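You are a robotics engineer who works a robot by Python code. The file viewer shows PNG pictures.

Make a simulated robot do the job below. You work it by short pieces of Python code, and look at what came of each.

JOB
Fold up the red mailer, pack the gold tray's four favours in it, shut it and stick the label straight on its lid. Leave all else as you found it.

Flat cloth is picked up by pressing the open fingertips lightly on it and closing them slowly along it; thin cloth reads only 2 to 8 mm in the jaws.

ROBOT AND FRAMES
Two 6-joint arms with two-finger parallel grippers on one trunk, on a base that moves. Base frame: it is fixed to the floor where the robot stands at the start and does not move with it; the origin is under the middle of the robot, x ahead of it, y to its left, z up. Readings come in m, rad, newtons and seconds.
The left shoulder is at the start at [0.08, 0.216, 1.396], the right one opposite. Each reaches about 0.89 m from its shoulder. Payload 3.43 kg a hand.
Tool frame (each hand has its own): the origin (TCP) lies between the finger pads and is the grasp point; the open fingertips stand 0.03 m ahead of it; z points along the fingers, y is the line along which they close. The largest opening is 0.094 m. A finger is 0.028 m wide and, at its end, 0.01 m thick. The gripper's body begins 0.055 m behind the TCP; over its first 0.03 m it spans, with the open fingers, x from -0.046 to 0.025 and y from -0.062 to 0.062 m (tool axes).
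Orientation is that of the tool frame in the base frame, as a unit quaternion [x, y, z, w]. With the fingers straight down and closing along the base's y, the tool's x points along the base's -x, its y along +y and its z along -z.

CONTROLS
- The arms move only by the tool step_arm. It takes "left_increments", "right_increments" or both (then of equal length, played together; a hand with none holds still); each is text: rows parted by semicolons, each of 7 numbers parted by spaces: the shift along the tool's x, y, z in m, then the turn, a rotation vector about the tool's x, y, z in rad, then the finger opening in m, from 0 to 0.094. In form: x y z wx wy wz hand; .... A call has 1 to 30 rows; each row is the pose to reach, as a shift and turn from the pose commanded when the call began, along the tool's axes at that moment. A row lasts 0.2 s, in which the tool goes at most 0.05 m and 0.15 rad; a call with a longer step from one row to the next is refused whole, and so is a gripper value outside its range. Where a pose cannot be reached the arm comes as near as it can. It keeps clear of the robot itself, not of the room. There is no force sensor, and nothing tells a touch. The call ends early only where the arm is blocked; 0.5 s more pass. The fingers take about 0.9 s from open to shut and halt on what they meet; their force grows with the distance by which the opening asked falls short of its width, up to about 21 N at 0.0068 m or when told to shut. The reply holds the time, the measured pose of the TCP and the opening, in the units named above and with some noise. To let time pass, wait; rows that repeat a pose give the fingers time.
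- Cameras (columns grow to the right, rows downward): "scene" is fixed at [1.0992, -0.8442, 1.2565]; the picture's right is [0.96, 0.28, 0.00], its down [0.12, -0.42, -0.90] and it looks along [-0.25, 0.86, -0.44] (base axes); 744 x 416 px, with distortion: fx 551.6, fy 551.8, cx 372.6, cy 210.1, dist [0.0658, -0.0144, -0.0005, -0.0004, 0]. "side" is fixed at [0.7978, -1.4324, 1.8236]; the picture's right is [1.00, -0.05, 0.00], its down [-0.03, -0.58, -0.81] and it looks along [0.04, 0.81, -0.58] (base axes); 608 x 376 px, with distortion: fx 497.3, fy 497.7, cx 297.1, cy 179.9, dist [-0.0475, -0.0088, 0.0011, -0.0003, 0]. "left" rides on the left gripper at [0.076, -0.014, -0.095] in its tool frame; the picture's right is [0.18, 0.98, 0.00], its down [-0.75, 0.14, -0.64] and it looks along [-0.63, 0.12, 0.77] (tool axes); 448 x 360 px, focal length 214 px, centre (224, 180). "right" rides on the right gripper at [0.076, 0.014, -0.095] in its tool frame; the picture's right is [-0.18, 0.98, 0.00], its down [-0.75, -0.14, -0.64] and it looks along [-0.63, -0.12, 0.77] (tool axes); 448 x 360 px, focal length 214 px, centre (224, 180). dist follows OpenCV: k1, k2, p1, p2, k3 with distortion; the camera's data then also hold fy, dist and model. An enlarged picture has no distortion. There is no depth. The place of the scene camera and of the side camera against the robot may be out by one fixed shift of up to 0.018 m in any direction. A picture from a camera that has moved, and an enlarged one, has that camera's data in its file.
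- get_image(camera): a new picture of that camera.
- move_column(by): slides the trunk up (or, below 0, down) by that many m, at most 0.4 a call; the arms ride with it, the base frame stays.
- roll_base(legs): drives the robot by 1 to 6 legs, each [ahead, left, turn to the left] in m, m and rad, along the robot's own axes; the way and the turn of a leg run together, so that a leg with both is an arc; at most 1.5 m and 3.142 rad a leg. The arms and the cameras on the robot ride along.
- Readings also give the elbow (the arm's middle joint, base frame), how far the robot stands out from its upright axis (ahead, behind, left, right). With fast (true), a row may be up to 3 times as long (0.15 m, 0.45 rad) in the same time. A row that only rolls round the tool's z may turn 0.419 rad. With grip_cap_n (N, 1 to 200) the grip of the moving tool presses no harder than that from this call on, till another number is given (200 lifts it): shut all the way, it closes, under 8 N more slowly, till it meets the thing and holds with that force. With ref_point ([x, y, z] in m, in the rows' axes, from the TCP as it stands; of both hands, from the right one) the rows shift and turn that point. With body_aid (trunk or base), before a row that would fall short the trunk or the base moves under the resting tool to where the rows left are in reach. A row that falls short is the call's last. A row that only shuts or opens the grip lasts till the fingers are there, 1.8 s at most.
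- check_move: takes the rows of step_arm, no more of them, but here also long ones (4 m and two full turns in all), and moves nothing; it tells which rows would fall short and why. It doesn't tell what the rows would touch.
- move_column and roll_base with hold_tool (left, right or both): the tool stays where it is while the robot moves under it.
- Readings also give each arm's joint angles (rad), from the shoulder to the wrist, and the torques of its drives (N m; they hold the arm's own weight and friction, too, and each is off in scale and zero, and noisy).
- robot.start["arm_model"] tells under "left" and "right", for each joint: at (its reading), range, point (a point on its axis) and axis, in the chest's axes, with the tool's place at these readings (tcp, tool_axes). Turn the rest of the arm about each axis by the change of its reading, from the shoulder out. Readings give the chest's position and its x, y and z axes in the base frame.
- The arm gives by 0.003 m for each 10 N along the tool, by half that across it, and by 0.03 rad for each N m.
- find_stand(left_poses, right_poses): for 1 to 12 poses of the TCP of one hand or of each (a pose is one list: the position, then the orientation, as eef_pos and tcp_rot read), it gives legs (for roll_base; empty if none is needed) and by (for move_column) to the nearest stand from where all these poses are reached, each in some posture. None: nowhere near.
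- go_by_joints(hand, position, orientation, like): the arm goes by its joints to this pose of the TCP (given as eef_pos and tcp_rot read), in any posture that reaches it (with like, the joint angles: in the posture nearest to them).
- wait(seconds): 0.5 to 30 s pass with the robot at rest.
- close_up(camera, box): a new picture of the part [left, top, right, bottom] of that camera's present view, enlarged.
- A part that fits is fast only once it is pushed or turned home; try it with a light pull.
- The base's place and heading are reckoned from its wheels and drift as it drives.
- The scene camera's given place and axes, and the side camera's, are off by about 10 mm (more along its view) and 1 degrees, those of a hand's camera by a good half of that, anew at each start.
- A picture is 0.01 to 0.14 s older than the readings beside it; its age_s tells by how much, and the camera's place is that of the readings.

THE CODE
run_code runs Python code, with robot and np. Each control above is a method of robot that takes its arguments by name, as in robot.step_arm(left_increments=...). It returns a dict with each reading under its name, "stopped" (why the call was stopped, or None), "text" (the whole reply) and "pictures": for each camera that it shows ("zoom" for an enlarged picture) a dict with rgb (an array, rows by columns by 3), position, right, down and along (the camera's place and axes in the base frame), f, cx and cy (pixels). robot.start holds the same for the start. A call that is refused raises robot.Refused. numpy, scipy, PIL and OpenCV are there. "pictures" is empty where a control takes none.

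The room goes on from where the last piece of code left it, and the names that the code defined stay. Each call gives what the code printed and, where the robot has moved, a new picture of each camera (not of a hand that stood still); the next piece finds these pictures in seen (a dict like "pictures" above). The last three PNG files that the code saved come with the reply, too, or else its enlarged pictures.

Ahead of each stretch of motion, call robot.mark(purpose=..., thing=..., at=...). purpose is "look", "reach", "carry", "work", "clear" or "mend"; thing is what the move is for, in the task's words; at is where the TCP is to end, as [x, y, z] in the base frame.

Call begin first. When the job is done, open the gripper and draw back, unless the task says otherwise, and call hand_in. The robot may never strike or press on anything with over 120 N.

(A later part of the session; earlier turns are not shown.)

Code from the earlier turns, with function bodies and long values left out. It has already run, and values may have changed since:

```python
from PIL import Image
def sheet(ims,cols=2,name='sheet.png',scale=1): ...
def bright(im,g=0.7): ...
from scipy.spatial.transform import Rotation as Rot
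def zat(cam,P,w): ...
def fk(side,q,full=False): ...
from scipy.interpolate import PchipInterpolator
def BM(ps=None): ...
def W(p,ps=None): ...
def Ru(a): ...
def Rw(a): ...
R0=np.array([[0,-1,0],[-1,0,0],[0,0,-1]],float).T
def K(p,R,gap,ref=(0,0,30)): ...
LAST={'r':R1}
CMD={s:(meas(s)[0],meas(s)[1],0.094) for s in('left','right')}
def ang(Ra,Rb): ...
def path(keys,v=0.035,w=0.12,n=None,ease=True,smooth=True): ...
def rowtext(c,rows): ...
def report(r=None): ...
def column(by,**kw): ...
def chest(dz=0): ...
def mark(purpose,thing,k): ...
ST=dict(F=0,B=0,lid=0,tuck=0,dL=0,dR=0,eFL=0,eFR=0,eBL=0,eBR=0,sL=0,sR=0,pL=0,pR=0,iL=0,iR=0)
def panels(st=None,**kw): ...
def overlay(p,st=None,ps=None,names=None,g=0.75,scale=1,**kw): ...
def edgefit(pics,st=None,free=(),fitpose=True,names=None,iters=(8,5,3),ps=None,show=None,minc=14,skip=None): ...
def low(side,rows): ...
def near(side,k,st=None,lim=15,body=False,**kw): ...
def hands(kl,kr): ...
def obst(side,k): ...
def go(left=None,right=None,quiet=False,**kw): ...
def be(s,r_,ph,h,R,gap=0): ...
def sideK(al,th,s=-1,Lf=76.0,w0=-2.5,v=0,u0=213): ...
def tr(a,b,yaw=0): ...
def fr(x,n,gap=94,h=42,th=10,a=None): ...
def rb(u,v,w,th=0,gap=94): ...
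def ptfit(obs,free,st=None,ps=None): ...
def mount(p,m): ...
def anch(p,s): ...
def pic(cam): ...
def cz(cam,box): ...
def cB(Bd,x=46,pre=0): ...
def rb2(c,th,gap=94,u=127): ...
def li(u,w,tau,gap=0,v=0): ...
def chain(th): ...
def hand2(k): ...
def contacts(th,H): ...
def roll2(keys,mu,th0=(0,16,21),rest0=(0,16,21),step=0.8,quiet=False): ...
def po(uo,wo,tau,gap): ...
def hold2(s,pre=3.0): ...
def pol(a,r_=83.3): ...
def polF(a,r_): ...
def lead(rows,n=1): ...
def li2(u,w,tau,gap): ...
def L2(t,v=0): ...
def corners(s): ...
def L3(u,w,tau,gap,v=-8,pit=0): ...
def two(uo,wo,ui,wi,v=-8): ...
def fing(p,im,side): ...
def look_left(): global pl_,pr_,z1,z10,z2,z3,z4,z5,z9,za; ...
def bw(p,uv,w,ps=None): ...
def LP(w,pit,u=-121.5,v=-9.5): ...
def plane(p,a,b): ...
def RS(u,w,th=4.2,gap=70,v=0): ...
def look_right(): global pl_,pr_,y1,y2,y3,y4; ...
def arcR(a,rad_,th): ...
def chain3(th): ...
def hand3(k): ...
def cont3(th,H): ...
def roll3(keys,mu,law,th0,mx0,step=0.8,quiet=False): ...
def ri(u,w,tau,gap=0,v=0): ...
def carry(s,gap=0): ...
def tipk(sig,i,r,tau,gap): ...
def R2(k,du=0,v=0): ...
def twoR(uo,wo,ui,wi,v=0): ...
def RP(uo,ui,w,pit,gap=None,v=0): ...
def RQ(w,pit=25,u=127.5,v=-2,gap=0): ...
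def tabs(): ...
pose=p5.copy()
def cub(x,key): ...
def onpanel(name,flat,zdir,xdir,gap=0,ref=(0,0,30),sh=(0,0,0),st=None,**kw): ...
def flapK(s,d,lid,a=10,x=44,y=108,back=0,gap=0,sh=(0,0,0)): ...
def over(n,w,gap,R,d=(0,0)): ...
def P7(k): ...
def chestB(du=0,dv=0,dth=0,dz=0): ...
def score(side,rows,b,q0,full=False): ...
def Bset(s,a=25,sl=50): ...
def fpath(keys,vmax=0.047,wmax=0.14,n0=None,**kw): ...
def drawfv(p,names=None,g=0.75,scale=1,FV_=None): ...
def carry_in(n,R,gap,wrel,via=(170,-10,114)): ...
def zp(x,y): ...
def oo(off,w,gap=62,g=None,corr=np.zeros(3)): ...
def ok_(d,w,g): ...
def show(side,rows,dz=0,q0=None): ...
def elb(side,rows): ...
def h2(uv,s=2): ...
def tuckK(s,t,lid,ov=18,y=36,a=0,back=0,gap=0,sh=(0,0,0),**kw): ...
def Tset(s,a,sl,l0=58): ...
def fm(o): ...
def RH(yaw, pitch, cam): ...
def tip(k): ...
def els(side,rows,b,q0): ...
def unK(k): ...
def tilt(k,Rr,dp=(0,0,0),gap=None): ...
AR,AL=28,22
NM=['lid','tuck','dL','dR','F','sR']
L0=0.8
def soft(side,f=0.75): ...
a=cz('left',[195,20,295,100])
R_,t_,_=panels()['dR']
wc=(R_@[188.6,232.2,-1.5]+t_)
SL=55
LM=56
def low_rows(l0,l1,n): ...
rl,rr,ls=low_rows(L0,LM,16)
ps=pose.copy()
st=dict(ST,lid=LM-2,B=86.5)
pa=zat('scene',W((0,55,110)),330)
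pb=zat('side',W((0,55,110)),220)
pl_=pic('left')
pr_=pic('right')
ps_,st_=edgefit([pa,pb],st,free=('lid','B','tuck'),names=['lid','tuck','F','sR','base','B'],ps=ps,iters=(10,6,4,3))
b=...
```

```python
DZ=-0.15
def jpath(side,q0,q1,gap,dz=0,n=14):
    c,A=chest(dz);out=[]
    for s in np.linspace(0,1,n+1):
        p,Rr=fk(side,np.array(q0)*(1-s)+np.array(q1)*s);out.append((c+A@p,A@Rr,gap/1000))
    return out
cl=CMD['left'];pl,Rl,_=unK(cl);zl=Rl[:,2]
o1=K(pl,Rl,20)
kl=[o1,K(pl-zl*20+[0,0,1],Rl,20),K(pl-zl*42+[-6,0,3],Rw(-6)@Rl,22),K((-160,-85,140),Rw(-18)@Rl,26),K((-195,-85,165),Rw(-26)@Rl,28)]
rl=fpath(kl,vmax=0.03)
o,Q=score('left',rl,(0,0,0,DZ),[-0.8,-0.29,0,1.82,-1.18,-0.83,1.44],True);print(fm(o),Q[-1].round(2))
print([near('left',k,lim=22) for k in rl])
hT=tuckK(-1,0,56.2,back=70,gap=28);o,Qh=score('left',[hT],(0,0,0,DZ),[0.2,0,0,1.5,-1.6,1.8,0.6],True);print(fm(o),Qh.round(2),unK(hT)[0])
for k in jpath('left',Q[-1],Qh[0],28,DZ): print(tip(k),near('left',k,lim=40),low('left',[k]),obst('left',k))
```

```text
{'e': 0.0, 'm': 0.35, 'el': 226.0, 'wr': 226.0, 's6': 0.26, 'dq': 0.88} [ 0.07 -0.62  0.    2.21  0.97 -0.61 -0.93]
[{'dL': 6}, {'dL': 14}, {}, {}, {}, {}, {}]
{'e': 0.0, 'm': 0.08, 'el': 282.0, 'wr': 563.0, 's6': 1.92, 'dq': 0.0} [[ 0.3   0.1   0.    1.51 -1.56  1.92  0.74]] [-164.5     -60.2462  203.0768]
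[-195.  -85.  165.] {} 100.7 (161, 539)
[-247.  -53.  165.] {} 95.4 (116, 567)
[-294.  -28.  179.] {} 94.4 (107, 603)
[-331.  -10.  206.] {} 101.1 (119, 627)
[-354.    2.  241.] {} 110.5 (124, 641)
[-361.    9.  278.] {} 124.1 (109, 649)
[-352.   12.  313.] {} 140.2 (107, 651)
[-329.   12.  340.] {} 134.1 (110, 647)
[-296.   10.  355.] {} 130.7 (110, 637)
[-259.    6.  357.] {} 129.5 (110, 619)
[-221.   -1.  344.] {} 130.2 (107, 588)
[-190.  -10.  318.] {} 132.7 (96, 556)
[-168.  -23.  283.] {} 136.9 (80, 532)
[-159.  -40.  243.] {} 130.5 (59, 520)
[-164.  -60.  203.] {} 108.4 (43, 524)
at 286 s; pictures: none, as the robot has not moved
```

```python
q00=[-0.8,-0.29,0,1.82,-1.18,-0.83,1.44]
for name,tail,bk in(('A',[],50),('B',[K((-165,-75,135),Rw(10)@Rl,26)],50),('C',[K((-165,-70,135),Rw(8)@Ru(6)@Rl,26),K((-215,-55,160),Rw(16)@Ru(14)@Rl,28)],50)):
    kl=[o1,K(pl-zl*20+[0,0,1],Rl,20),K(pl-zl*42+[-5,0,3],Rl,22)]+tail
    rl=fpath(kl,vmax=0.03)
    o,Q=score('left',rl,(0,0,0,DZ),q00,True);print(name,fm(o),Q[-1].round(2))
    hT=tuckK(-1,0,56.2,back=bk,gap=28);o,Qh=score('left',[hT],(0,0,0,DZ),[0.2,0,0,1.5,-1.6,1.8,0.6],True)
    for k in jpath('left',Q[-1],Qh[0],28,DZ,n=10): print('   ',tip(k),near('left',k,lim=40),low('left',[k]),obst('left',k)[0],hands(k,CMD['right']))
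```

```text
A {'e': 0.0, 'm': 0.6, 'el': 280.0, 'wr': 217.0, 's6': 0.91, 'dq': 0.06} [-0.91 -0.38  0.    1.97 -1.17 -0.96  1.43]
    [-112.  -63.  130.] {'F': 38, 'dL': 20, 'eFL': 39, 'sL': 34, 'pL': 33, 'iL': 35} 65.7 207 96
    [-82. -27. 151.] {'lid': 5, 'tuck': 11, 'dL': 4} 71.5 224 87
    [-58.   1. 173.] {'F': 35, 'lid': 0, 'tuck': 0, 'dL': 18} 79.7 224 86
    [-41.  21. 193.] {'F': 10, 'lid': 0, 'tuck': 0, 'dL': 12, 'eFL': 25, 'sL': 25, 'pL': 22, 'iL': 22} 86.7 220 90
    [-30.  33. 210.] {'F': 11, 'lid': 2, 'tuck': 0, 'dL': 0, 'eFL': 19, 'sL': 15, 'pL': 14, 'iL': 16} 89.3 210 101
    [-26.  36. 221.] {'F': 17, 'lid': 3, 'tuck': 0, 'dL': 0, 'eFL': 17, 'sL': 14, 'pL': 11, 'iL': 12} 92.1 181 117
    [-31.  31. 226.] {'lid': 0, 'tuck': 0, 'dL': 0, 'eFL': 24, 'sL': 18, 'pL': 16, 'iL': 19} 95.2 152 136
    [-44.  19. 225.] {'lid': 0, 'tuck': 0, 'dL': 6, 'sL': 29, 'pL': 29, 'iL': 33} 98.5 125 144
    [-68.  -1. 220.] {'lid': 5, 'tuck': 5, 'dL': 10} 101.8 100 148
    [-101.  -27.  212.] {'lid': 4, 'tuck': 0, 'dL': 12} 105.1 70 168
    [-144.  -60.  203.] {'lid': 37, 'tuck': 34} 108.4 45 204
B {'e': 0.0, 'm': 0.55, 'el': 279.0, 'wr': 210.0, 's6': 0.9, 'dq': 0.1} [-0.89 -0.42  0.    2.01 -1.21 -1.1   1.49]
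    [-165.  -75.  135.] {'dL': 38} 70.7 175 127
    [-130.  -34.  152.] {'lid': 6, 'tuck': 10, 'dL': 0} 74.3 185 116
    [-99.  -1. 171.] {'lid': 0, 'tuck': 0, 'dL': 0} 80.5 205 111
    [-75.  23. 190.] {'F': 10, 'lid': 0, 'tuck': 0, 'dL': 4, 'eFL': 14, 'sL': 11, 'pL': 12, 'iL': 13} 86.6 204 112
    [-56.  37. 206.] {'F': 11, 'lid': 1, 'tuck': 0, 'dL': 7, 'eFL': 17, 'sL': 14, 'pL': 12, 'iL': 13} 89.0 199 118
    [-46.  41. 217.] {'F': 14, 'lid': 1, 'tuck': 0, 'dL': 0, 'eFL': 15, 'sL': 11, 'pL': 9, 'iL': 11} 91.1 172 128
    [-44.  37. 223.] {'lid': 0, 'tuck': 0, 'dL': 6, 'eFL': 24, 'sL': 17, 'pL': 16, 'iL': 19} 93.8 143 143
    [-53.  24. 223.] {'lid': 0, 'tuck': 0, 'dL': 3, 'sL': 33, 'pL': 33, 'iL': 38} 97.0 118 152
    [-72.   3. 218.] {'lid': 5, 'tuck': 7, 'dL': 8} 100.5 96 153
    [-102.  -25.  211.] {'lid': 2, 'tuck': 1, 'dL': 10} 104.3 68 169
    [-144.  -60.  203.] {'lid': 37, 'tuck': 34} 108.4 45 204
C {'e': 0.0, 'm': 0.6, 'el': 279.0, 'wr': 213.0, 's6': 0.9, 'dq': 0.12} [-0.74 -0.43  0.    1.92 -1.54 -1.02  1.75]
    [-215.  -55.  160.] {} 63.0 136 140
    [-177.  -17.  158.] {'lid': 30, 'tuck': 31, 'dL': 30} 61.2 142 148
    [-142.   13.  160.] {'F': 25, 'lid': 0, 'tuck': 5, 'dL': 0, 'eFL': 27, 'sL': 27, 'pL': 32, 'iL': 32} 61.1 165 144
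    [-111.   34.  164.] {'F': 3, 'lid': 0, 'tuck': 0, 'dL': 0, 'eFL': 3, 'sL': 3, 'pL': 8, 'iL': 9} 60.7 163 142
    [-87.  46. 169.] {'F': 2, 'lid': 0, 'tuck': 0, 'dL': 2, 'eFL': 0, 'sL': 0, 'pL': 1, 'iL': 0} 62.4 162 141
    [-71.  49. 176.] {'F': 23, 'lid': 0, 'tuck': 0, 'dL': 0, 'eFL': 7, 'sL': 4, 'pL': 5, 'iL': 10} 66.0 145 144
    [-65.  43. 183.] {'lid': 0, 'tuck': 0, 'dL': 0, 'eFL': 25, 'sL': 21, 'pL': 22, 'iL': 27} 71.0 118 155
    [-68.  28. 190.] {'lid': 0, 'tuck': 0, 'dL': 0} 77.7 94 156
    [-82.   5. 195.] {'lid': 0, 'tuck': 0, 'dL': 0} 86.3 76 156
    [-108.  -24.  200.] {'lid': 0, 'tuck': 0, 'dL': 3} 96.6 60 172
    [-144.  -60.  203.] {'lid': 37, 'tuck': 34} 108.4 45 204
at 286 s; pictures: none, as the robot has not moved
```

```python
def jrows(side,Ws,gaps,dz=0,vmax=0.04,wmax=0.135):
    Ws=np.array(Ws,float);c,A=chest(dz)
    def F(q,g):
        p,Rr=fk(side,q);return (c+A@p,A@Rr,g/1000)
    t=np.r_[0,np.cumsum(np.abs(np.diff(Ws,axis=0)).max(1))];sp=PchipInterpolator(t,Ws);ss=np.linspace(0,t[-1],400)
    ks=[F(sp(s),np.interp(s,t,gaps)) for s in ss]
    d=np.r_[0,np.cumsum([max(np.linalg.norm(a[0]-b[0])/vmax,ang(a[1],b[1])/wmax) for a,b in zip(ks[:-1],ks[1:])])]
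    n=int(np.ceil(d[-1]));si=np.interp(np.arange(1,n+1)/n*d[-1],d,ss)
    return [F(sp(s),np.interp(s,t,gaps)) for s in si],sp(si)
def tuck_plan(dz):
    cl=CMD['left'];pl,Rl,_=unK(cl);zl=Rl[:,2]
    o1=K(pl,Rl,18);pre=[K(pl-zl*17,Rl,20),K(pl-zl*36+[-3,0,1],Rw(-3)@Rl,22)]
    o,Q=score('left',pre,(0,0,0,dz),q00,True)
    hT=tuckK(-1,0,56.2,back=48,gap=28);Qh=score('left',[hT],(0,0,0,dz),[0.2,0,0,1.5,-1.6,1.8,0.6],True)[1][0]
    Ws=[Q[-1],[-0.45,-0.55,0,2.14,-1.25,-0.52,1.4],[0.05,-0.52,0,2.11,-1.35,0.0,1.27],[0.32,-0.25,0,1.89,-1.47,0.95,1.0],Qh]
    rows,Qs=jrows('left',Ws,[22,24,26,28,28],dz)
    return o1,pre,rows,Qs,o
o1,pre,rows,Qs,o=tuck_plan(DZ);print(fm(o),len(rows))
c_,A_=chest(DZ)
for k,q in zip(rows,Qs):
    Pj=fk('left',q,True)[2];print(tip(k),q.round(2),near('left',k,lim=40),low('left',[k]),obst('left',k)[0],'el',round(np.hypot(*Pj[3][:2])*1000),'wr',round(np.hypot(*Pj[5][:2])*1000))
```

```text
{'e': 0.0, 'm': 0.6, 'el': 277.0, 'wr': 225.0, 's6': 0.86, 'dq': 0.07} 20
[-146.  -55.  145.] [-0.76 -0.45  0.    2.03 -1.18 -0.78  1.4 ] {'lid': 26, 'tuck': 28, 'dL': 17} 74.0 180 el 301 wr 235
[-181.  -54.  165.] [-0.65 -0.5   0.    2.09 -1.2  -0.69  1.4 ] {} 87.6 160 el 303 wr 246
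[-216.  -53.  186.] [-0.5  -0.55  0.    2.14 -1.24 -0.57  1.4 ] {} 100.8 148 el 297 wr 261
[-251.  -41.  202.] [-0.31 -0.55  0.    2.14 -1.28 -0.4   1.39] {} 107.8 138 el 273 wr 286
[-289.  -33.  214.] [-0.12 -0.54  0.    2.13 -1.31 -0.22  1.34] {} 112.9 139 el 245 wr 313
[-306.  -26.  224.] [ 0.05 -0.52  0.    2.11 -1.35  0.    1.27] {} 113.6 145 el 219 wr 336
[-299.  -18.  231.] [ 0.13 -0.49  0.    2.09 -1.38  0.19  1.22] {} 112.4 149 el 206 wr 352
[-290.   -8.  236.] [ 0.2  -0.45  0.    2.05 -1.4   0.36  1.17] {} 111.3 144 el 196 wr 371
[-280.    1.  239.] [ 0.25 -0.4   0.    2.01 -1.42  0.51  1.13] {} 110.8 130 el 191 wr 392
[-269.    9.  240.] [ 0.29 -0.35  0.    1.97 -1.44  0.66  1.08] {} 110.7 116 el 190 wr 411
[-254.   13.  239.] [ 0.31 -0.3   0.    1.93 -1.45  0.8   1.04] {} 110.9 103 el 194 wr 429
[-237.   13.  237.] [ 0.32 -0.26  0.    1.9  -1.47  0.93  1.01] {} 110.9 93 el 200 wr 445
[-218.   10.  234.] [ 0.32 -0.22  0.    1.86 -1.48  1.05  0.97] {} 110.6 83 el 206 wr 458
[-202.    5.  229.] [ 0.32 -0.18  0.    1.82 -1.49  1.18  0.94] {} 109.9 75 el 214 wr 472
[-187.   -2.  224.] [ 0.32 -0.13  0.    1.77 -1.51  1.3   0.9 ] {} 109.1 68 el 223 wr 486
[-175.  -12.  219.] [ 0.31 -0.09  0.    1.73 -1.52  1.42  0.87] {} 108.3 63 el 233 wr 500
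[-164.  -22.  213.] [ 0.3  -0.04  0.    1.68 -1.53  1.54  0.83] {} 107.7 59 el 243 wr 513
[-156.  -34.  209.] [ 0.29 -0.    0.    1.63 -1.54  1.65  0.8 ] {'lid': 37, 'tuck': 36, 'dL': 37} 107.4 55 el 254 wr 527
[-148.  -47.  205.] [ 0.27  0.04  0.    1.58 -1.55  1.76  0.77] {'lid': 34, 'tuck': 33, 'dL': 36} 107.7 49 el 264 wr 539
[-142.  -60.  203.] [ 0.24  0.08  0.    1.53 -1.56  1.87  0.74] {'lid': 36, 'tuck': 32, 'dL': 40} 108.4 46 el 274 wr 550
at 286 s; pictures: none, as the robot has not moved
```

```python
mark('reach','tuck flap of the mailer',tuckK(-1,0,56.2))
r=column(DZ,hold_tool='both');print(r['stopped']);report()
print(r['left_joint angles'],r['right_joint angles'])
pa=zat('scene',W((0,0,110)),330);pb=zat('side',W((0,0,110)),220)
ps_,st_=edgefit([pa,pb],ST,free=('lid','B','tuck'),names=['lid','tuck','F','sR','base','B'],iters=(8,5,3))
sheet([overlay(pa,st_,ps_,names=NM),overlay(pb,st_,ps_,names=NM)],2,'s.png',scale=1.3)
```

```text
None
left tip [-108.6  -22.7  111.9] meas-cmd [ 0.6  0.4 -2.2] rot [ 0.  -0.3 -0. ] gap 6.6 tq [-2.61, 4.29, 0.28, 6.53, -0.76, 1.25, -0.41]
right tip [112.  -20.8 113.7] meas-cmd [-0.9  1.2 -0.4] rot [0.  0.3 0.1] gap 6.7 tq [-0.97, -0.43, 0.8, 6.04, -0.44, 0.75, -0.04]
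t 288.3 chest [0.3921, -0.3482, 1.3451] stopped None {}
[-0.805, -0.291, 0.0, 1.848, -1.164, -0.848, 1.422] [-0.368, -0.497, 0.0, 1.916, -1.414, -0.482, 1.618]
n [251, 312] med 0.49 shift [0.1 0.6 0. ] yaw 0.09 {'lid': np.float64(56.2), 'B': np.float64(84.2), 'tuck': np.float64(2.2)}
at 288 s; pictures: scene, side, s.png
```

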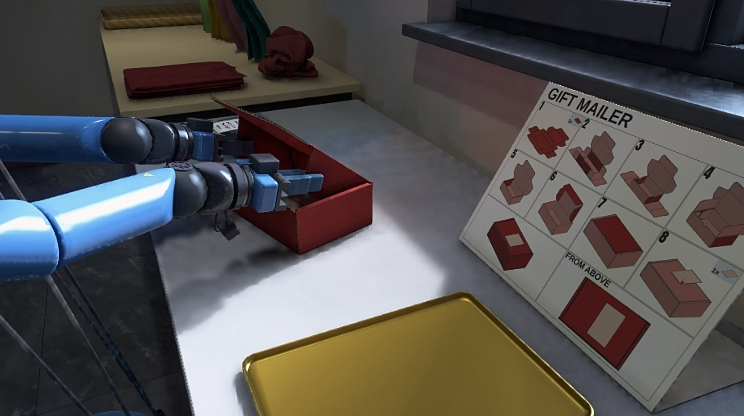

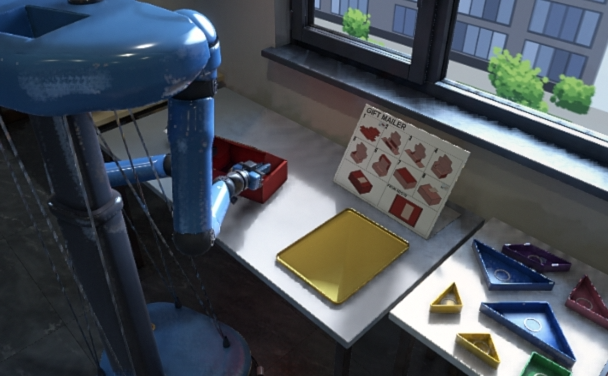

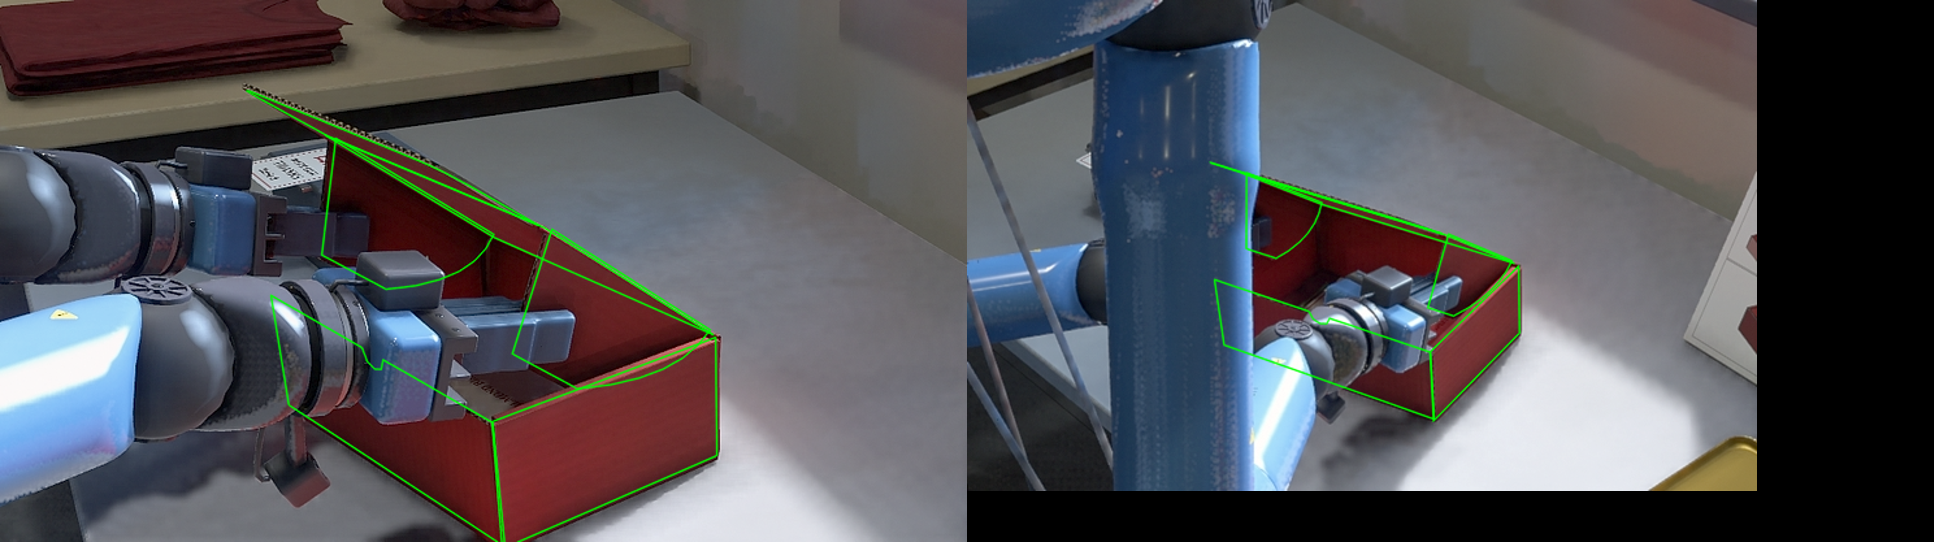

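```python
q00=LAST['r']['left_joint angles']
def tuck_plan(dz):
    cl=CMD['left'];pl,Rl,_=unK(cl);zl=Rl[:,2]
    o1=K(pl,Rl,18);pre=[K(pl-zl*17,Rl,20),K(pl-zl*36+[-3,0,1],Rw(-3)@Rl,22)]
    o,Q=score('left',pre,(0,0,0,dz),q00,True)
    hT=tuckK(-1,0,56.2,back=48,gap=28);Qh=score('left',[hT],(0,0,0,dz),[0.2,0,0,1.5,-1.6,1.8,0.6],True)[1][0]
    Ws=[Q[-1],[-0.47,-0.53,0,2.11,-1.25,-0.54,1.4],[0.0,-0.50,0,2.07,-1.35,0.0,1.27],[0.25,-0.22,0,1.84,-1.47,0.95,1.0],Qh]
    rows,Qs=jrows('left',Ws,[22,24,26,28,28],dz,wmax=0.14)
    return o1,pre,rows,Qs,o
o1,pre,rows,Qs,o=tuck_plan(0);print(fm(o),len(rows))
for k,q in zip(rows,Qs):
    Pj=fk('left',q,True)[2];print(tip(k),q.round(2),near('left',k,lim=40),obst('left',k)[0],'el',round(np.hypot(*Pj[3][:2])*1000),'wr',round(np.hypot(*Pj[5][:2])*1000))
test=[o1]+pre+rows+[tuckK(-1,0,56.2),tuckK(-1,50,56.2),tuckK(-1,102,60),tuckK(-1,100,74)]
print(robot.check_move(left_increments=rowtext(CMD['left'],test))['text'])
print(robot.check_move(left_increments=rowtext(CMD['left'],[o1]+pre+rows))['text'])
```

```text
{'e': 0.0, 'm': 0.6, 'el': 278.0, 'wr': 224.0, 's6': 0.87, 'dq': 0.07} 19
[-146.  -53.  142.] [-0.76 -0.44  0.    2.02 -1.18 -0.79  1.4 ] {'lid': 27, 'tuck': 29, 'dL': 16} 178 el 300 wr 236
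[-182.  -51.  160.] [-0.64 -0.49  0.    2.07 -1.21 -0.69  1.4 ] {} 155 el 301 wr 248
[-217.  -47.  179.] [-0.49 -0.53  0.    2.11 -1.24 -0.56  1.4 ] {} 140 el 292 wr 265
[-252.  -34.  193.] [-0.3  -0.53  0.    2.1  -1.29 -0.38  1.38] {} 127 el 268 wr 292
[-285.  -23.  205.] [-0.09 -0.51  0.    2.09 -1.33 -0.14  1.31] {} 127 el 237 wr 322
[-284.  -16.  211.] [ 0.03 -0.49  0.    2.06 -1.36  0.06  1.25] {} 131 el 220 wr 340
[-274.   -6.  216.] [ 0.1  -0.46  0.    2.03 -1.38  0.24  1.2 ] {} 136 el 209 wr 357
[-263.    5.  221.] [ 0.16 -0.41  0.    1.99 -1.41  0.41  1.16] {} 125 el 201 wr 378
[-252.   14.  224.] [ 0.2  -0.36  0.    1.95 -1.43  0.56  1.11] {} 108 el 198 wr 399
[-238.   20.  226.] [ 0.23 -0.3   0.    1.91 -1.44  0.71  1.07] {} 93 el 199 wr 419
[-222.   23.  227.] [ 0.25 -0.25  0.    1.87 -1.46  0.85  1.03] {} 81 el 204 wr 437
[-203.   20.  225.] [ 0.25 -0.21  0.    1.83 -1.47  0.97  0.99] {} 72 el 210 wr 451
[-185.   14.  223.] [ 0.25 -0.17  0.    1.8  -1.49  1.1   0.96] {} 67 el 216 wr 464
[-170.    6.  219.] [ 0.25 -0.13  0.    1.76 -1.5   1.23  0.92] {} 64 el 224 wr 478
[-158.   -4.  216.] [ 0.25 -0.09  0.    1.72 -1.51  1.36  0.89] {'lid': 38, 'tuck': 40, 'dL': 39} 62 el 232 wr 492
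[-149.  -17.  212.] [ 0.25 -0.05  0.    1.67 -1.52  1.48  0.85] {'lid': 28, 'tuck': 28, 'dL': 28} 58 el 242 wr 506
[-143.  -30.  208.] [ 0.25 -0.01  0.    1.63 -1.53  1.61  0.81] {'lid': 24, 'tuck': 23, 'dL': 24} 53 el 251 wr 520
[-141.  -45.  205.] [ 0.24  0.04  0.    1.58 -1.55  1.74  0.78] {'lid': 27, 'tuck': 26, 'dL': 29} 49 el 262 wr 534
[-143.  -60.  203.] [ 0.24  0.08  0.    1.54 -1.56  1.87  0.74] {'lid': 36, 'tuck': 33, 'dL': 40} 46 el 273 wr 549
left hand would fall short: row 25, 26 (row 25: joint 6 at its end (1 is at the shoulder); short by 0.02 m and 3.037 rad; another posture of the arm reaches the last pose; with body_aid the robot looks for a place from which the rows are in reach)
every row is in reach
at 288 s; pictures: scene, side
```

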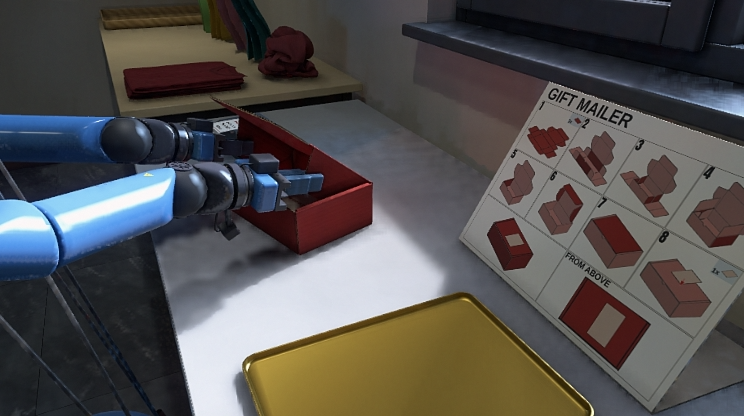

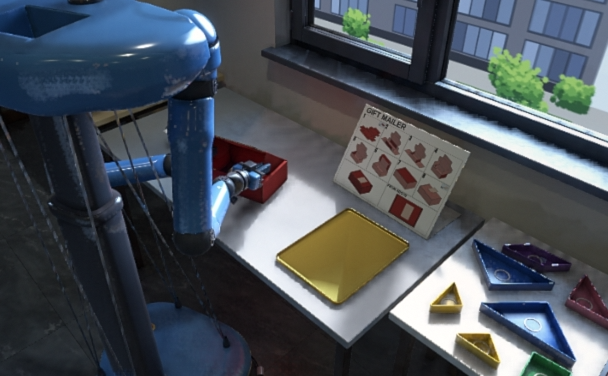

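```python
for qa in([-0.05,-0.52,0,2.08,-1.35,-0.25,1.3],[0.1,-0.48,0,2.06,-1.38,-0.25,1.3]):
  for bk in(48,70):
    hT=tuckK(-1,0,56.2,back=bk,gap=28);Qh=score('left',[hT],(0,0,0,0),[0.2,0,0,1.5,-1.6,1.8,0.6],True)[1][0]
    print(qa,bk)
    for k in jpath('left',qa,Qh,28,0,n=8): print('   ',tip(k),near('left',k,lim=45),obst('left',k)[0])
```

```text
[-0.05, -0.52, 0, 2.08, -1.35, -0.25, 1.3] 48
    [-324.  -32.  194.] {} 117
    [-279.    1.  201.] {} 119
    [-236.   22.  208.] {} 111
    [-197.   31.  212.] {} 86
    [-164.   29.  213.] {} 73
    [-140.   17.  212.] {'lid': 33, 'tuck': 37, 'dL': 34} 66
    [-128.   -3.  209.] {'lid': 16, 'tuck': 19, 'dL': 17} 59
    [-128.  -30.  206.] {'lid': 9, 'tuck': 9, 'dL': 12} 53
    [-143.  -60.  203.] {'lid': 36, 'tuck': 33, 'dL': 40} 46
[-0.05, -0.52, 0, 2.08, -1.35, -0.25, 1.3] 70
    [-324.  -32.  194.] {} 117
    [-281.    2.  201.] {} 119
    [-239.   24.  207.] {} 108
    [-202.   33.  211.] {} 82
    [-172.   31.  212.] {} 66
    [-151.   19.  211.] {'lid': 40, 'dL': 40} 59
    [-142.   -1.  209.] {'lid': 24, 'tuck': 27, 'dL': 24} 53
    [-146.  -29.  205.] {'lid': 26, 'tuck': 27, 'dL': 26} 46
    [-165.  -60.  203.] {} 43
[0.1, -0.48, 0, 2.06, -1.38, -0.25, 1.3] 48
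    [-385.  -32.  201.] {} 123
    [-338.    8.  207.] {} 115
    [-289.   33.  212.] {} 102
    [-241.   45.  214.] {} 75
    [-200.   43.  215.] {} 58
    [-166.   29.  213.] {} 55
    [-145.    5.  210.] {'lid': 29, 'tuck': 32, 'dL': 30} 53
    [-136.  -26.  206.] {'lid': 16, 'tuck': 17, 'dL': 16} 49
    [-143.  -60.  203.] {'lid': 36, 'tuck': 33, 'dL': 40} 46
[0.1, -0.48, 0, 2.06, -1.38, -0.25, 1.3] 70
    [-385.  -32.  201.] {} 123
    [-339.    8.  207.] {} 115
    [-292.   34.  211.] {} 101
    [-247.   46.  213.] {} 74
    [-208.   44.  214.] {} 55
    [-178.   30.  212.] {} 50
    [-159.    7.  209.] {'lid': 39, 'tuck': 42, 'dL': 40} 48
    [-154.  -25.  205.] {'lid': 34, 'tuck': 35, 'dL': 33} 44
    [-165.  -60.  203.] {} 43
at 288 s; pictures: none, as the robot has not moved
```

```python
mark('clear','left dust flap',pre[-1])
go(left=[o1],quiet=True)
r=go(left=pre+rows[:4]);print(r['left_joint angles'])
mark('reach','tuck flap of the mailer',rows[-1])
def gbj(side,k,like):
    r=robot.go_by_joints(hand=side,position=[float(x) for x in k[0]],orientation=[float(x) for x in Rot.from_matrix(k[1]).as_quat()],like=[float(x) for x in like])
    LAST['r']=r;CMD[side]=(k[0],k[1],CMD[side][2]);print(r['stopped'],r[side+'_joint angles']);report();return r
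r=gbj('left',rows[8],Qs[8])
assert r['left_joint angles'][5]>0.3 and abs(r['left_joint angles'][4]+1.43)<0.4
r=go(left=rows[9:]);print(r['left_joint angles'])
pa=zat('scene',W((0,0,130)),330);pb=zat('side',W((0,0,130)),220);pl_=pic('left')
ps_,st_=edgefit([pa,pb,pl_],ST,free=('lid','B','tuck'),names=['lid','tuck','F','sR','base','B'],iters=(8,5,3))
sheet([overlay(pa,st_,ps_,names=NM),overlay(pb,st_,ps_,names=NM)],2,'s.png',scale=1.3)
Image.fromarray(overlay(pl_,names=NM+['pL','sL'],scale=3,dL=90)).save('a.png')
```

```text
left tip [-252.4  -32.1  191.8] meas-cmd [-0.7  1.5 -1.6] rot [-0.1  0.2 -0.2] gap 25.3 tq [-1.08, -0.07, 0.04, 6.3, -0.38, 0.43, -0.22]
right tip [112.6 -20.8 112.5] meas-cmd [-0.4  1.2 -1.7] rot [ 0.3 -0.1  0. ] gap 6.7 tq [-0.24, -0.96, 0.9, 5.65, -0.34, 0.32, 0.13]
t 291.6 chest [0.3924, -0.3484, 1.3455] stopped None {}
[-0.29, -0.524, 0.0, 2.096, -1.293, -0.365, 1.382]
None [0.202, -0.36, 0.0, 1.953, -1.419, 0.567, 1.107]
left tip [-251.9   13.4  223. ] meas-cmd [-0.2 -0.6 -1.1] rot [ 0.1 -0.1  0.1] gap 25.3 tq [-1.42, 2.8, 0.47, 6.03, 0.71, 0.31, -0.23]
right tip [112.6 -20.8 112.4] meas-cmd [-0.4  1.2 -1.8] rot [ 0.3 -0.1  0. ] gap 6.7 tq [-0.33, -0.91, 0.92, 5.54, -0.26, 0.42, 0.13]
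t 293.4 chest [0.3924, -0.3482, 1.3455] stopped None {}
left tip [-140.4  -59.7  204.2] meas-cmd [2.1 0.5 1. ] rot [ 0.1 -0.1  0.1] gap 27.7 tq [-1.72, 9.75, 0.33, 4.48, 1.1, -0.02, -0.31]
right tip [112.6 -21.  112.4] meas-cmd [-0.4  1.1 -1.8] rot [ 0.1 -0.1  0. ] gap 6.7 tq [-0.36, -0.96, 0.93, 5.8, -0.32, 0.26, 0.11]
t 296.4 chest [0.3924, -0.3483, 1.3455] stopped None {}
[0.243, 0.079, 0.0, 1.541, -1.555, 1.869, 0.742]
n [192, 327, 56] med 0.49 shift [-1.1 -0.7  0. ] yaw 0.87 {'lid': np.float64(57.2), 'B': np.float64(83.6), 'tuck': np.float64(2.2)}
at 296 s; pictures: scene, left, side, s.png, a.png
```

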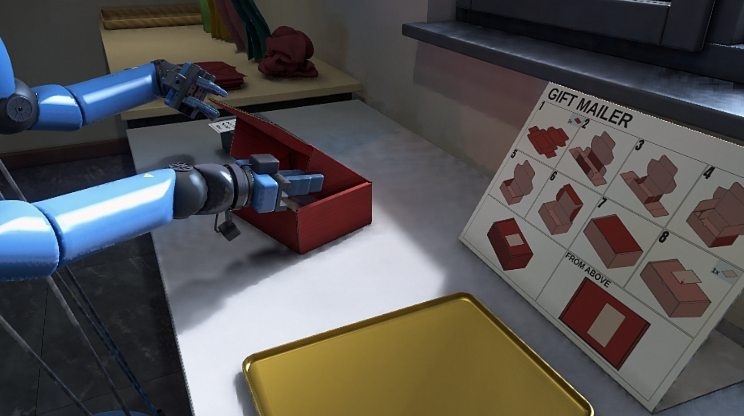

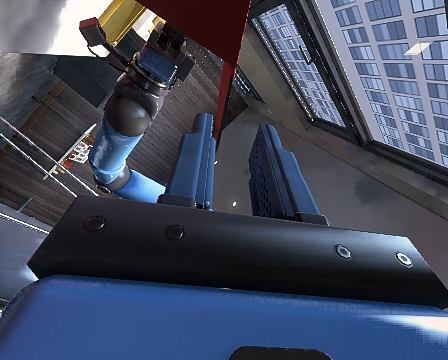

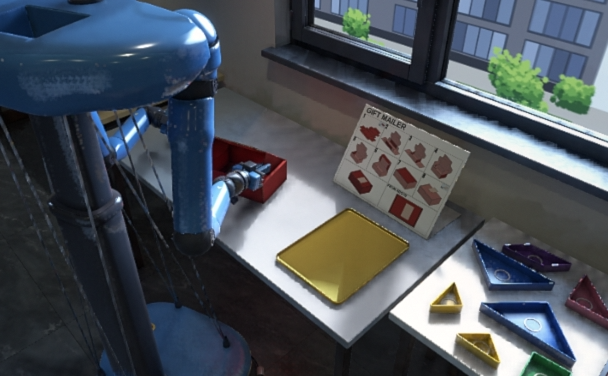

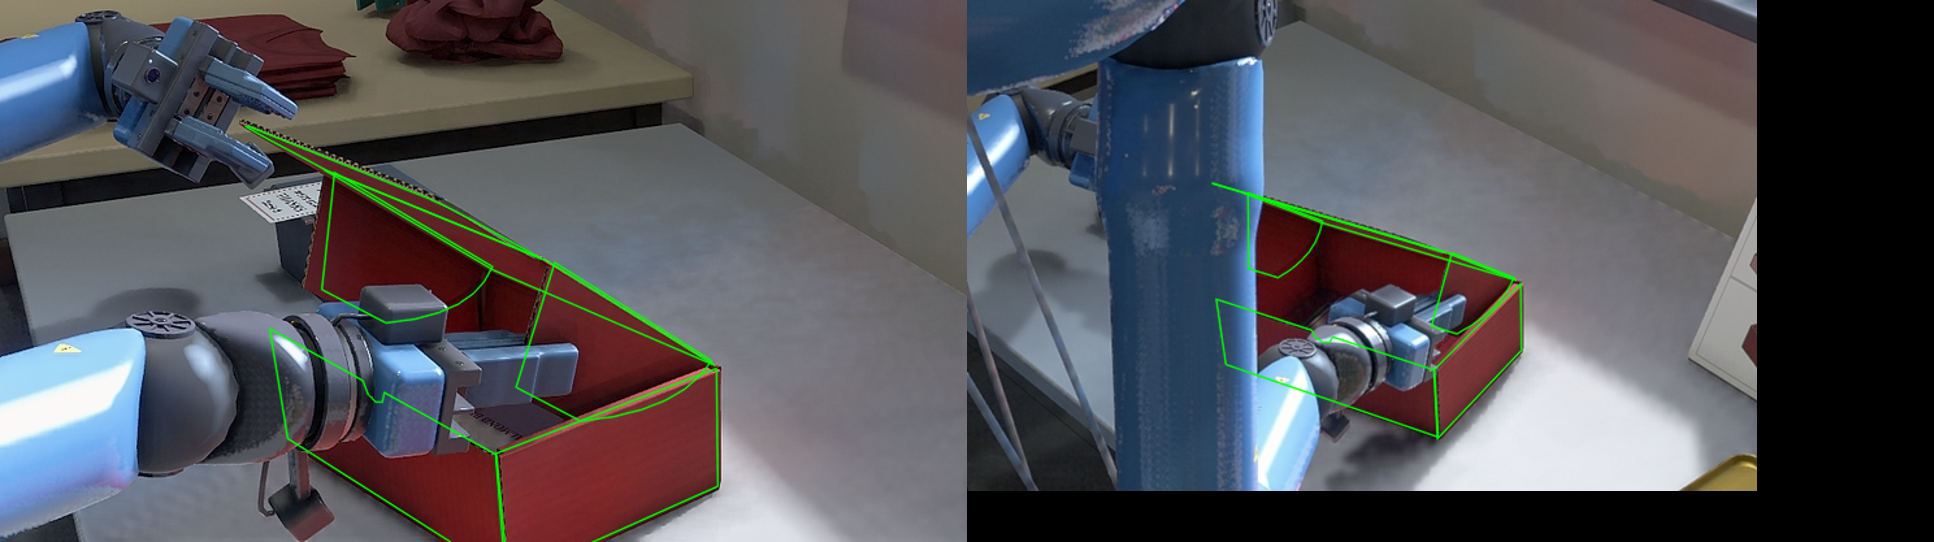

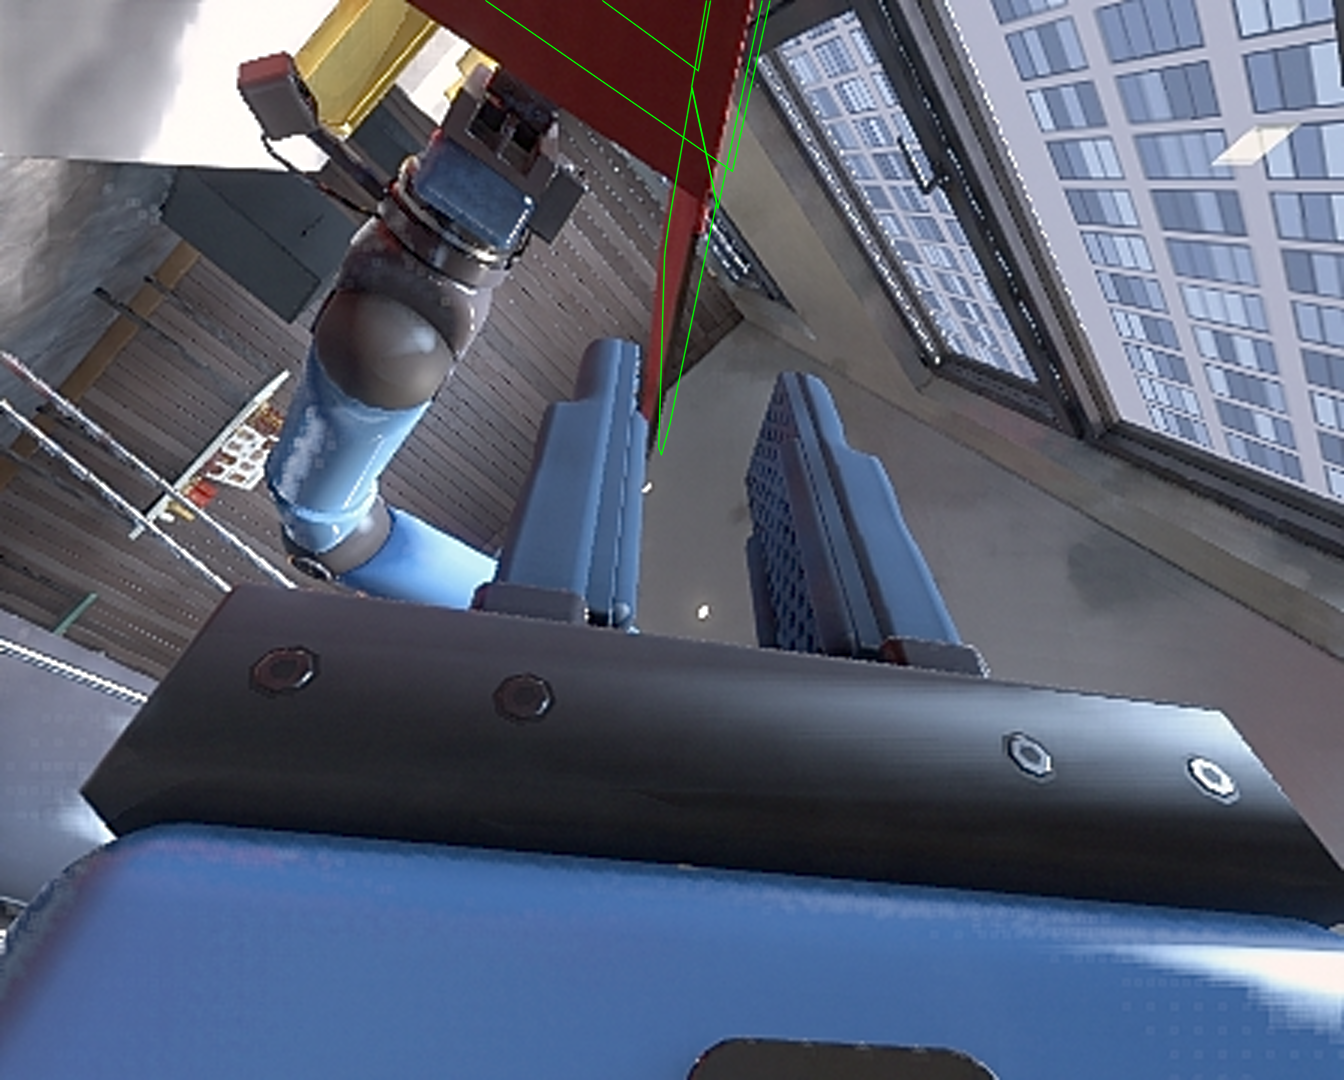

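```python
pc=zat('scene',W((-110,-30,140)),150)
st=dict(st_,dL=88)
ps_,st_=edgefit([pa,pb,pl_,pc],st,free=('lid','B','tuck','dL'),names=['lid','tuck','F','sR','base','B','dL'],iters=(6,4,3),ps=ps_)
Image.fromarray(overlay(pl_,st_,ps_,names=NM+['pL','sL'],scale=2)).save('a.png')
Image.fromarray(overlay(pc,st_,ps_,names=NM+['pL','iL'],scale=2,g=0.55)).save('b.png')
Image.fromarray(bright(pc['rgb'],0.5)).resize((1488,834),Image.BICUBIC).save('c.png')
```

```text
n [215, 302, 62, 103] med 0.43 shift [-1.1 -0.6  0. ] yaw 1.29 {'lid': np.float64(55.5), 'B': np.float64(85.1), 'tuck': np.float64(2.4), 'dL': np.float64(83.4)}
at 296 s; pictures: a.png, b.png, c.png
```

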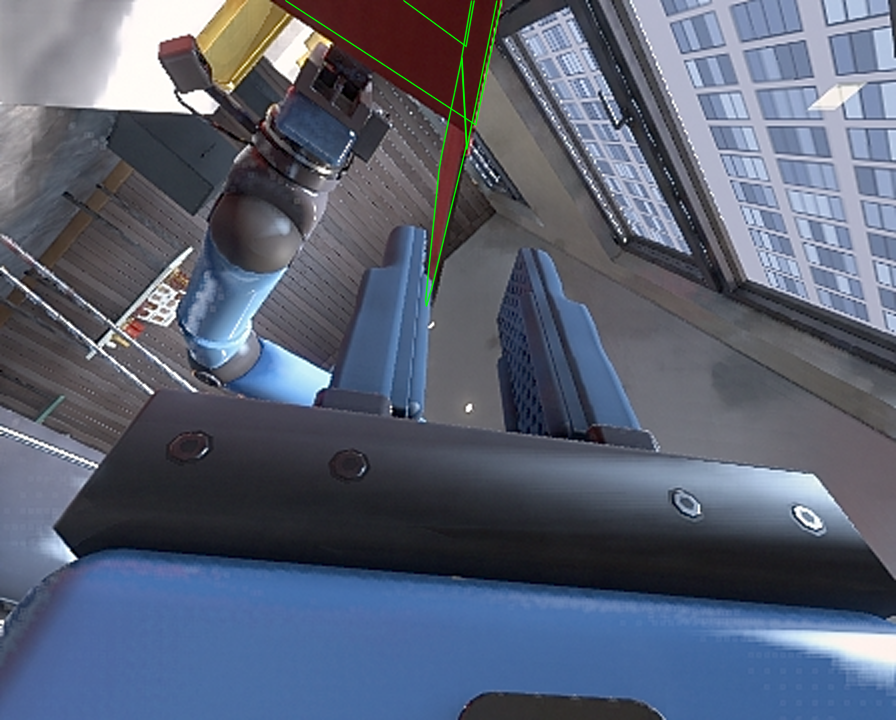

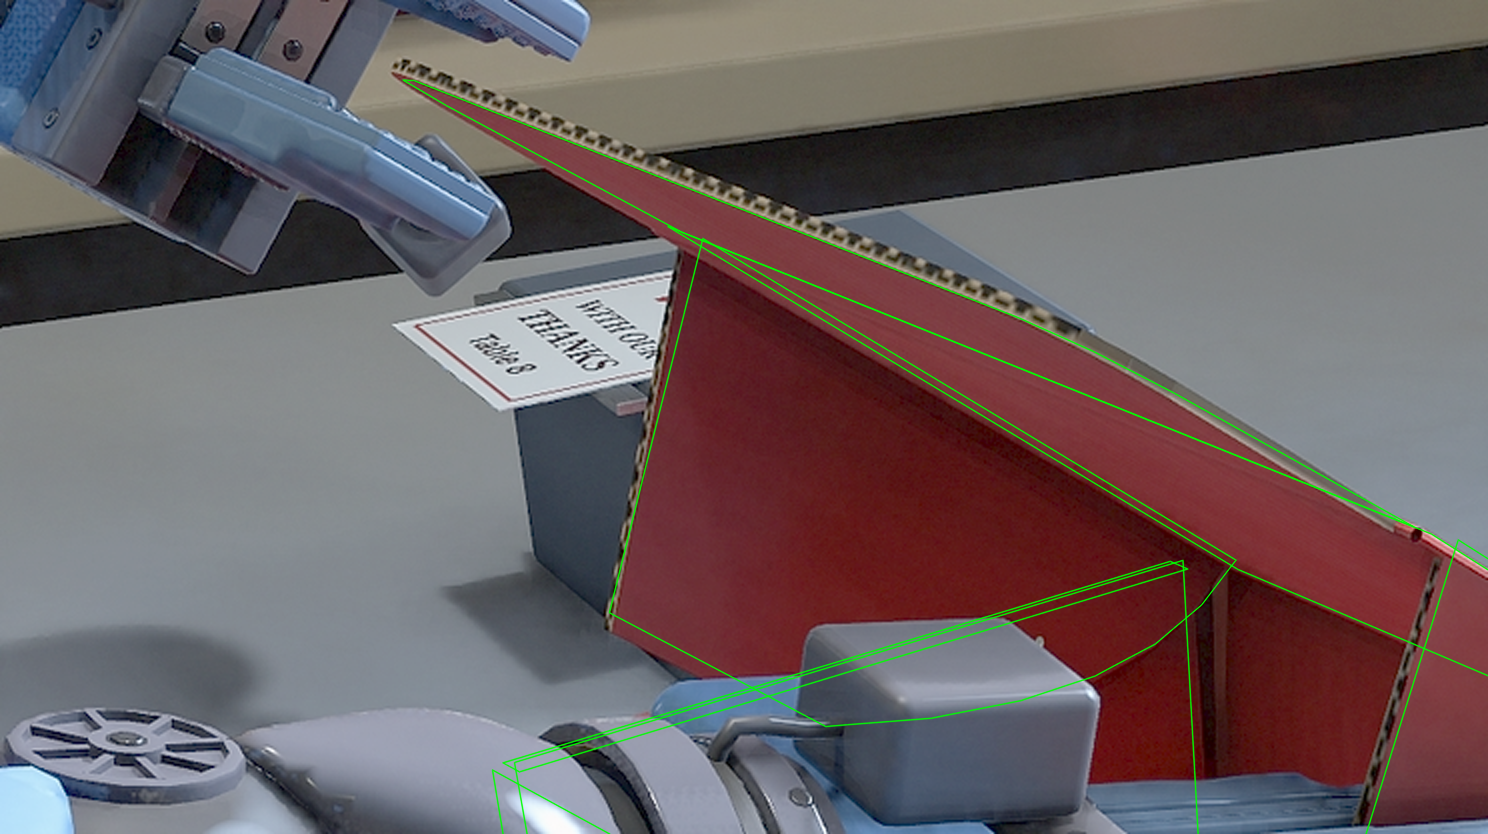

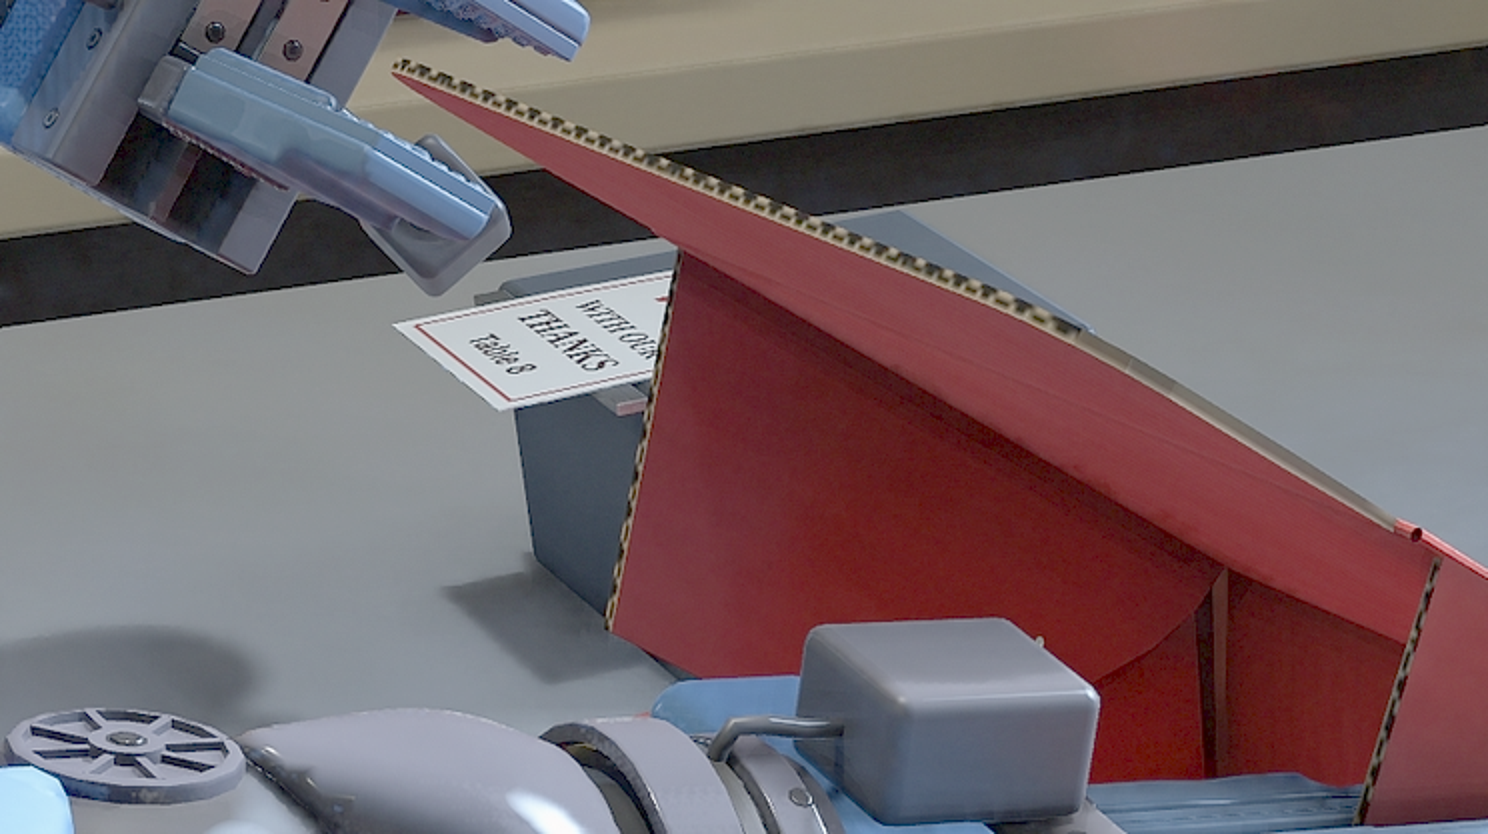

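```python
hz=cz('left',[180,20,300,170]);print(hz['rgb'].shape)
Image.fromarray(overlay(hz,st_,ps_,names=['lid','tuck','dL'],scale=2,g=0.6)).save('a.png')
sd=zat('side',W((60,-10,140)),100);Image.fromarray(overlay(sd,st_,ps_,names=NM,scale=2,g=0.6)).save('b.png')
sc=zat('scene',W((115,10,130)),150);Image.fromarray(overlay(sc,st_,ps_,names=NM,scale=2,g=0.6)).save('c.png')
```

```text
(360, 448, 3)
at 296 s; pictures: a.png, b.png, c.png
```

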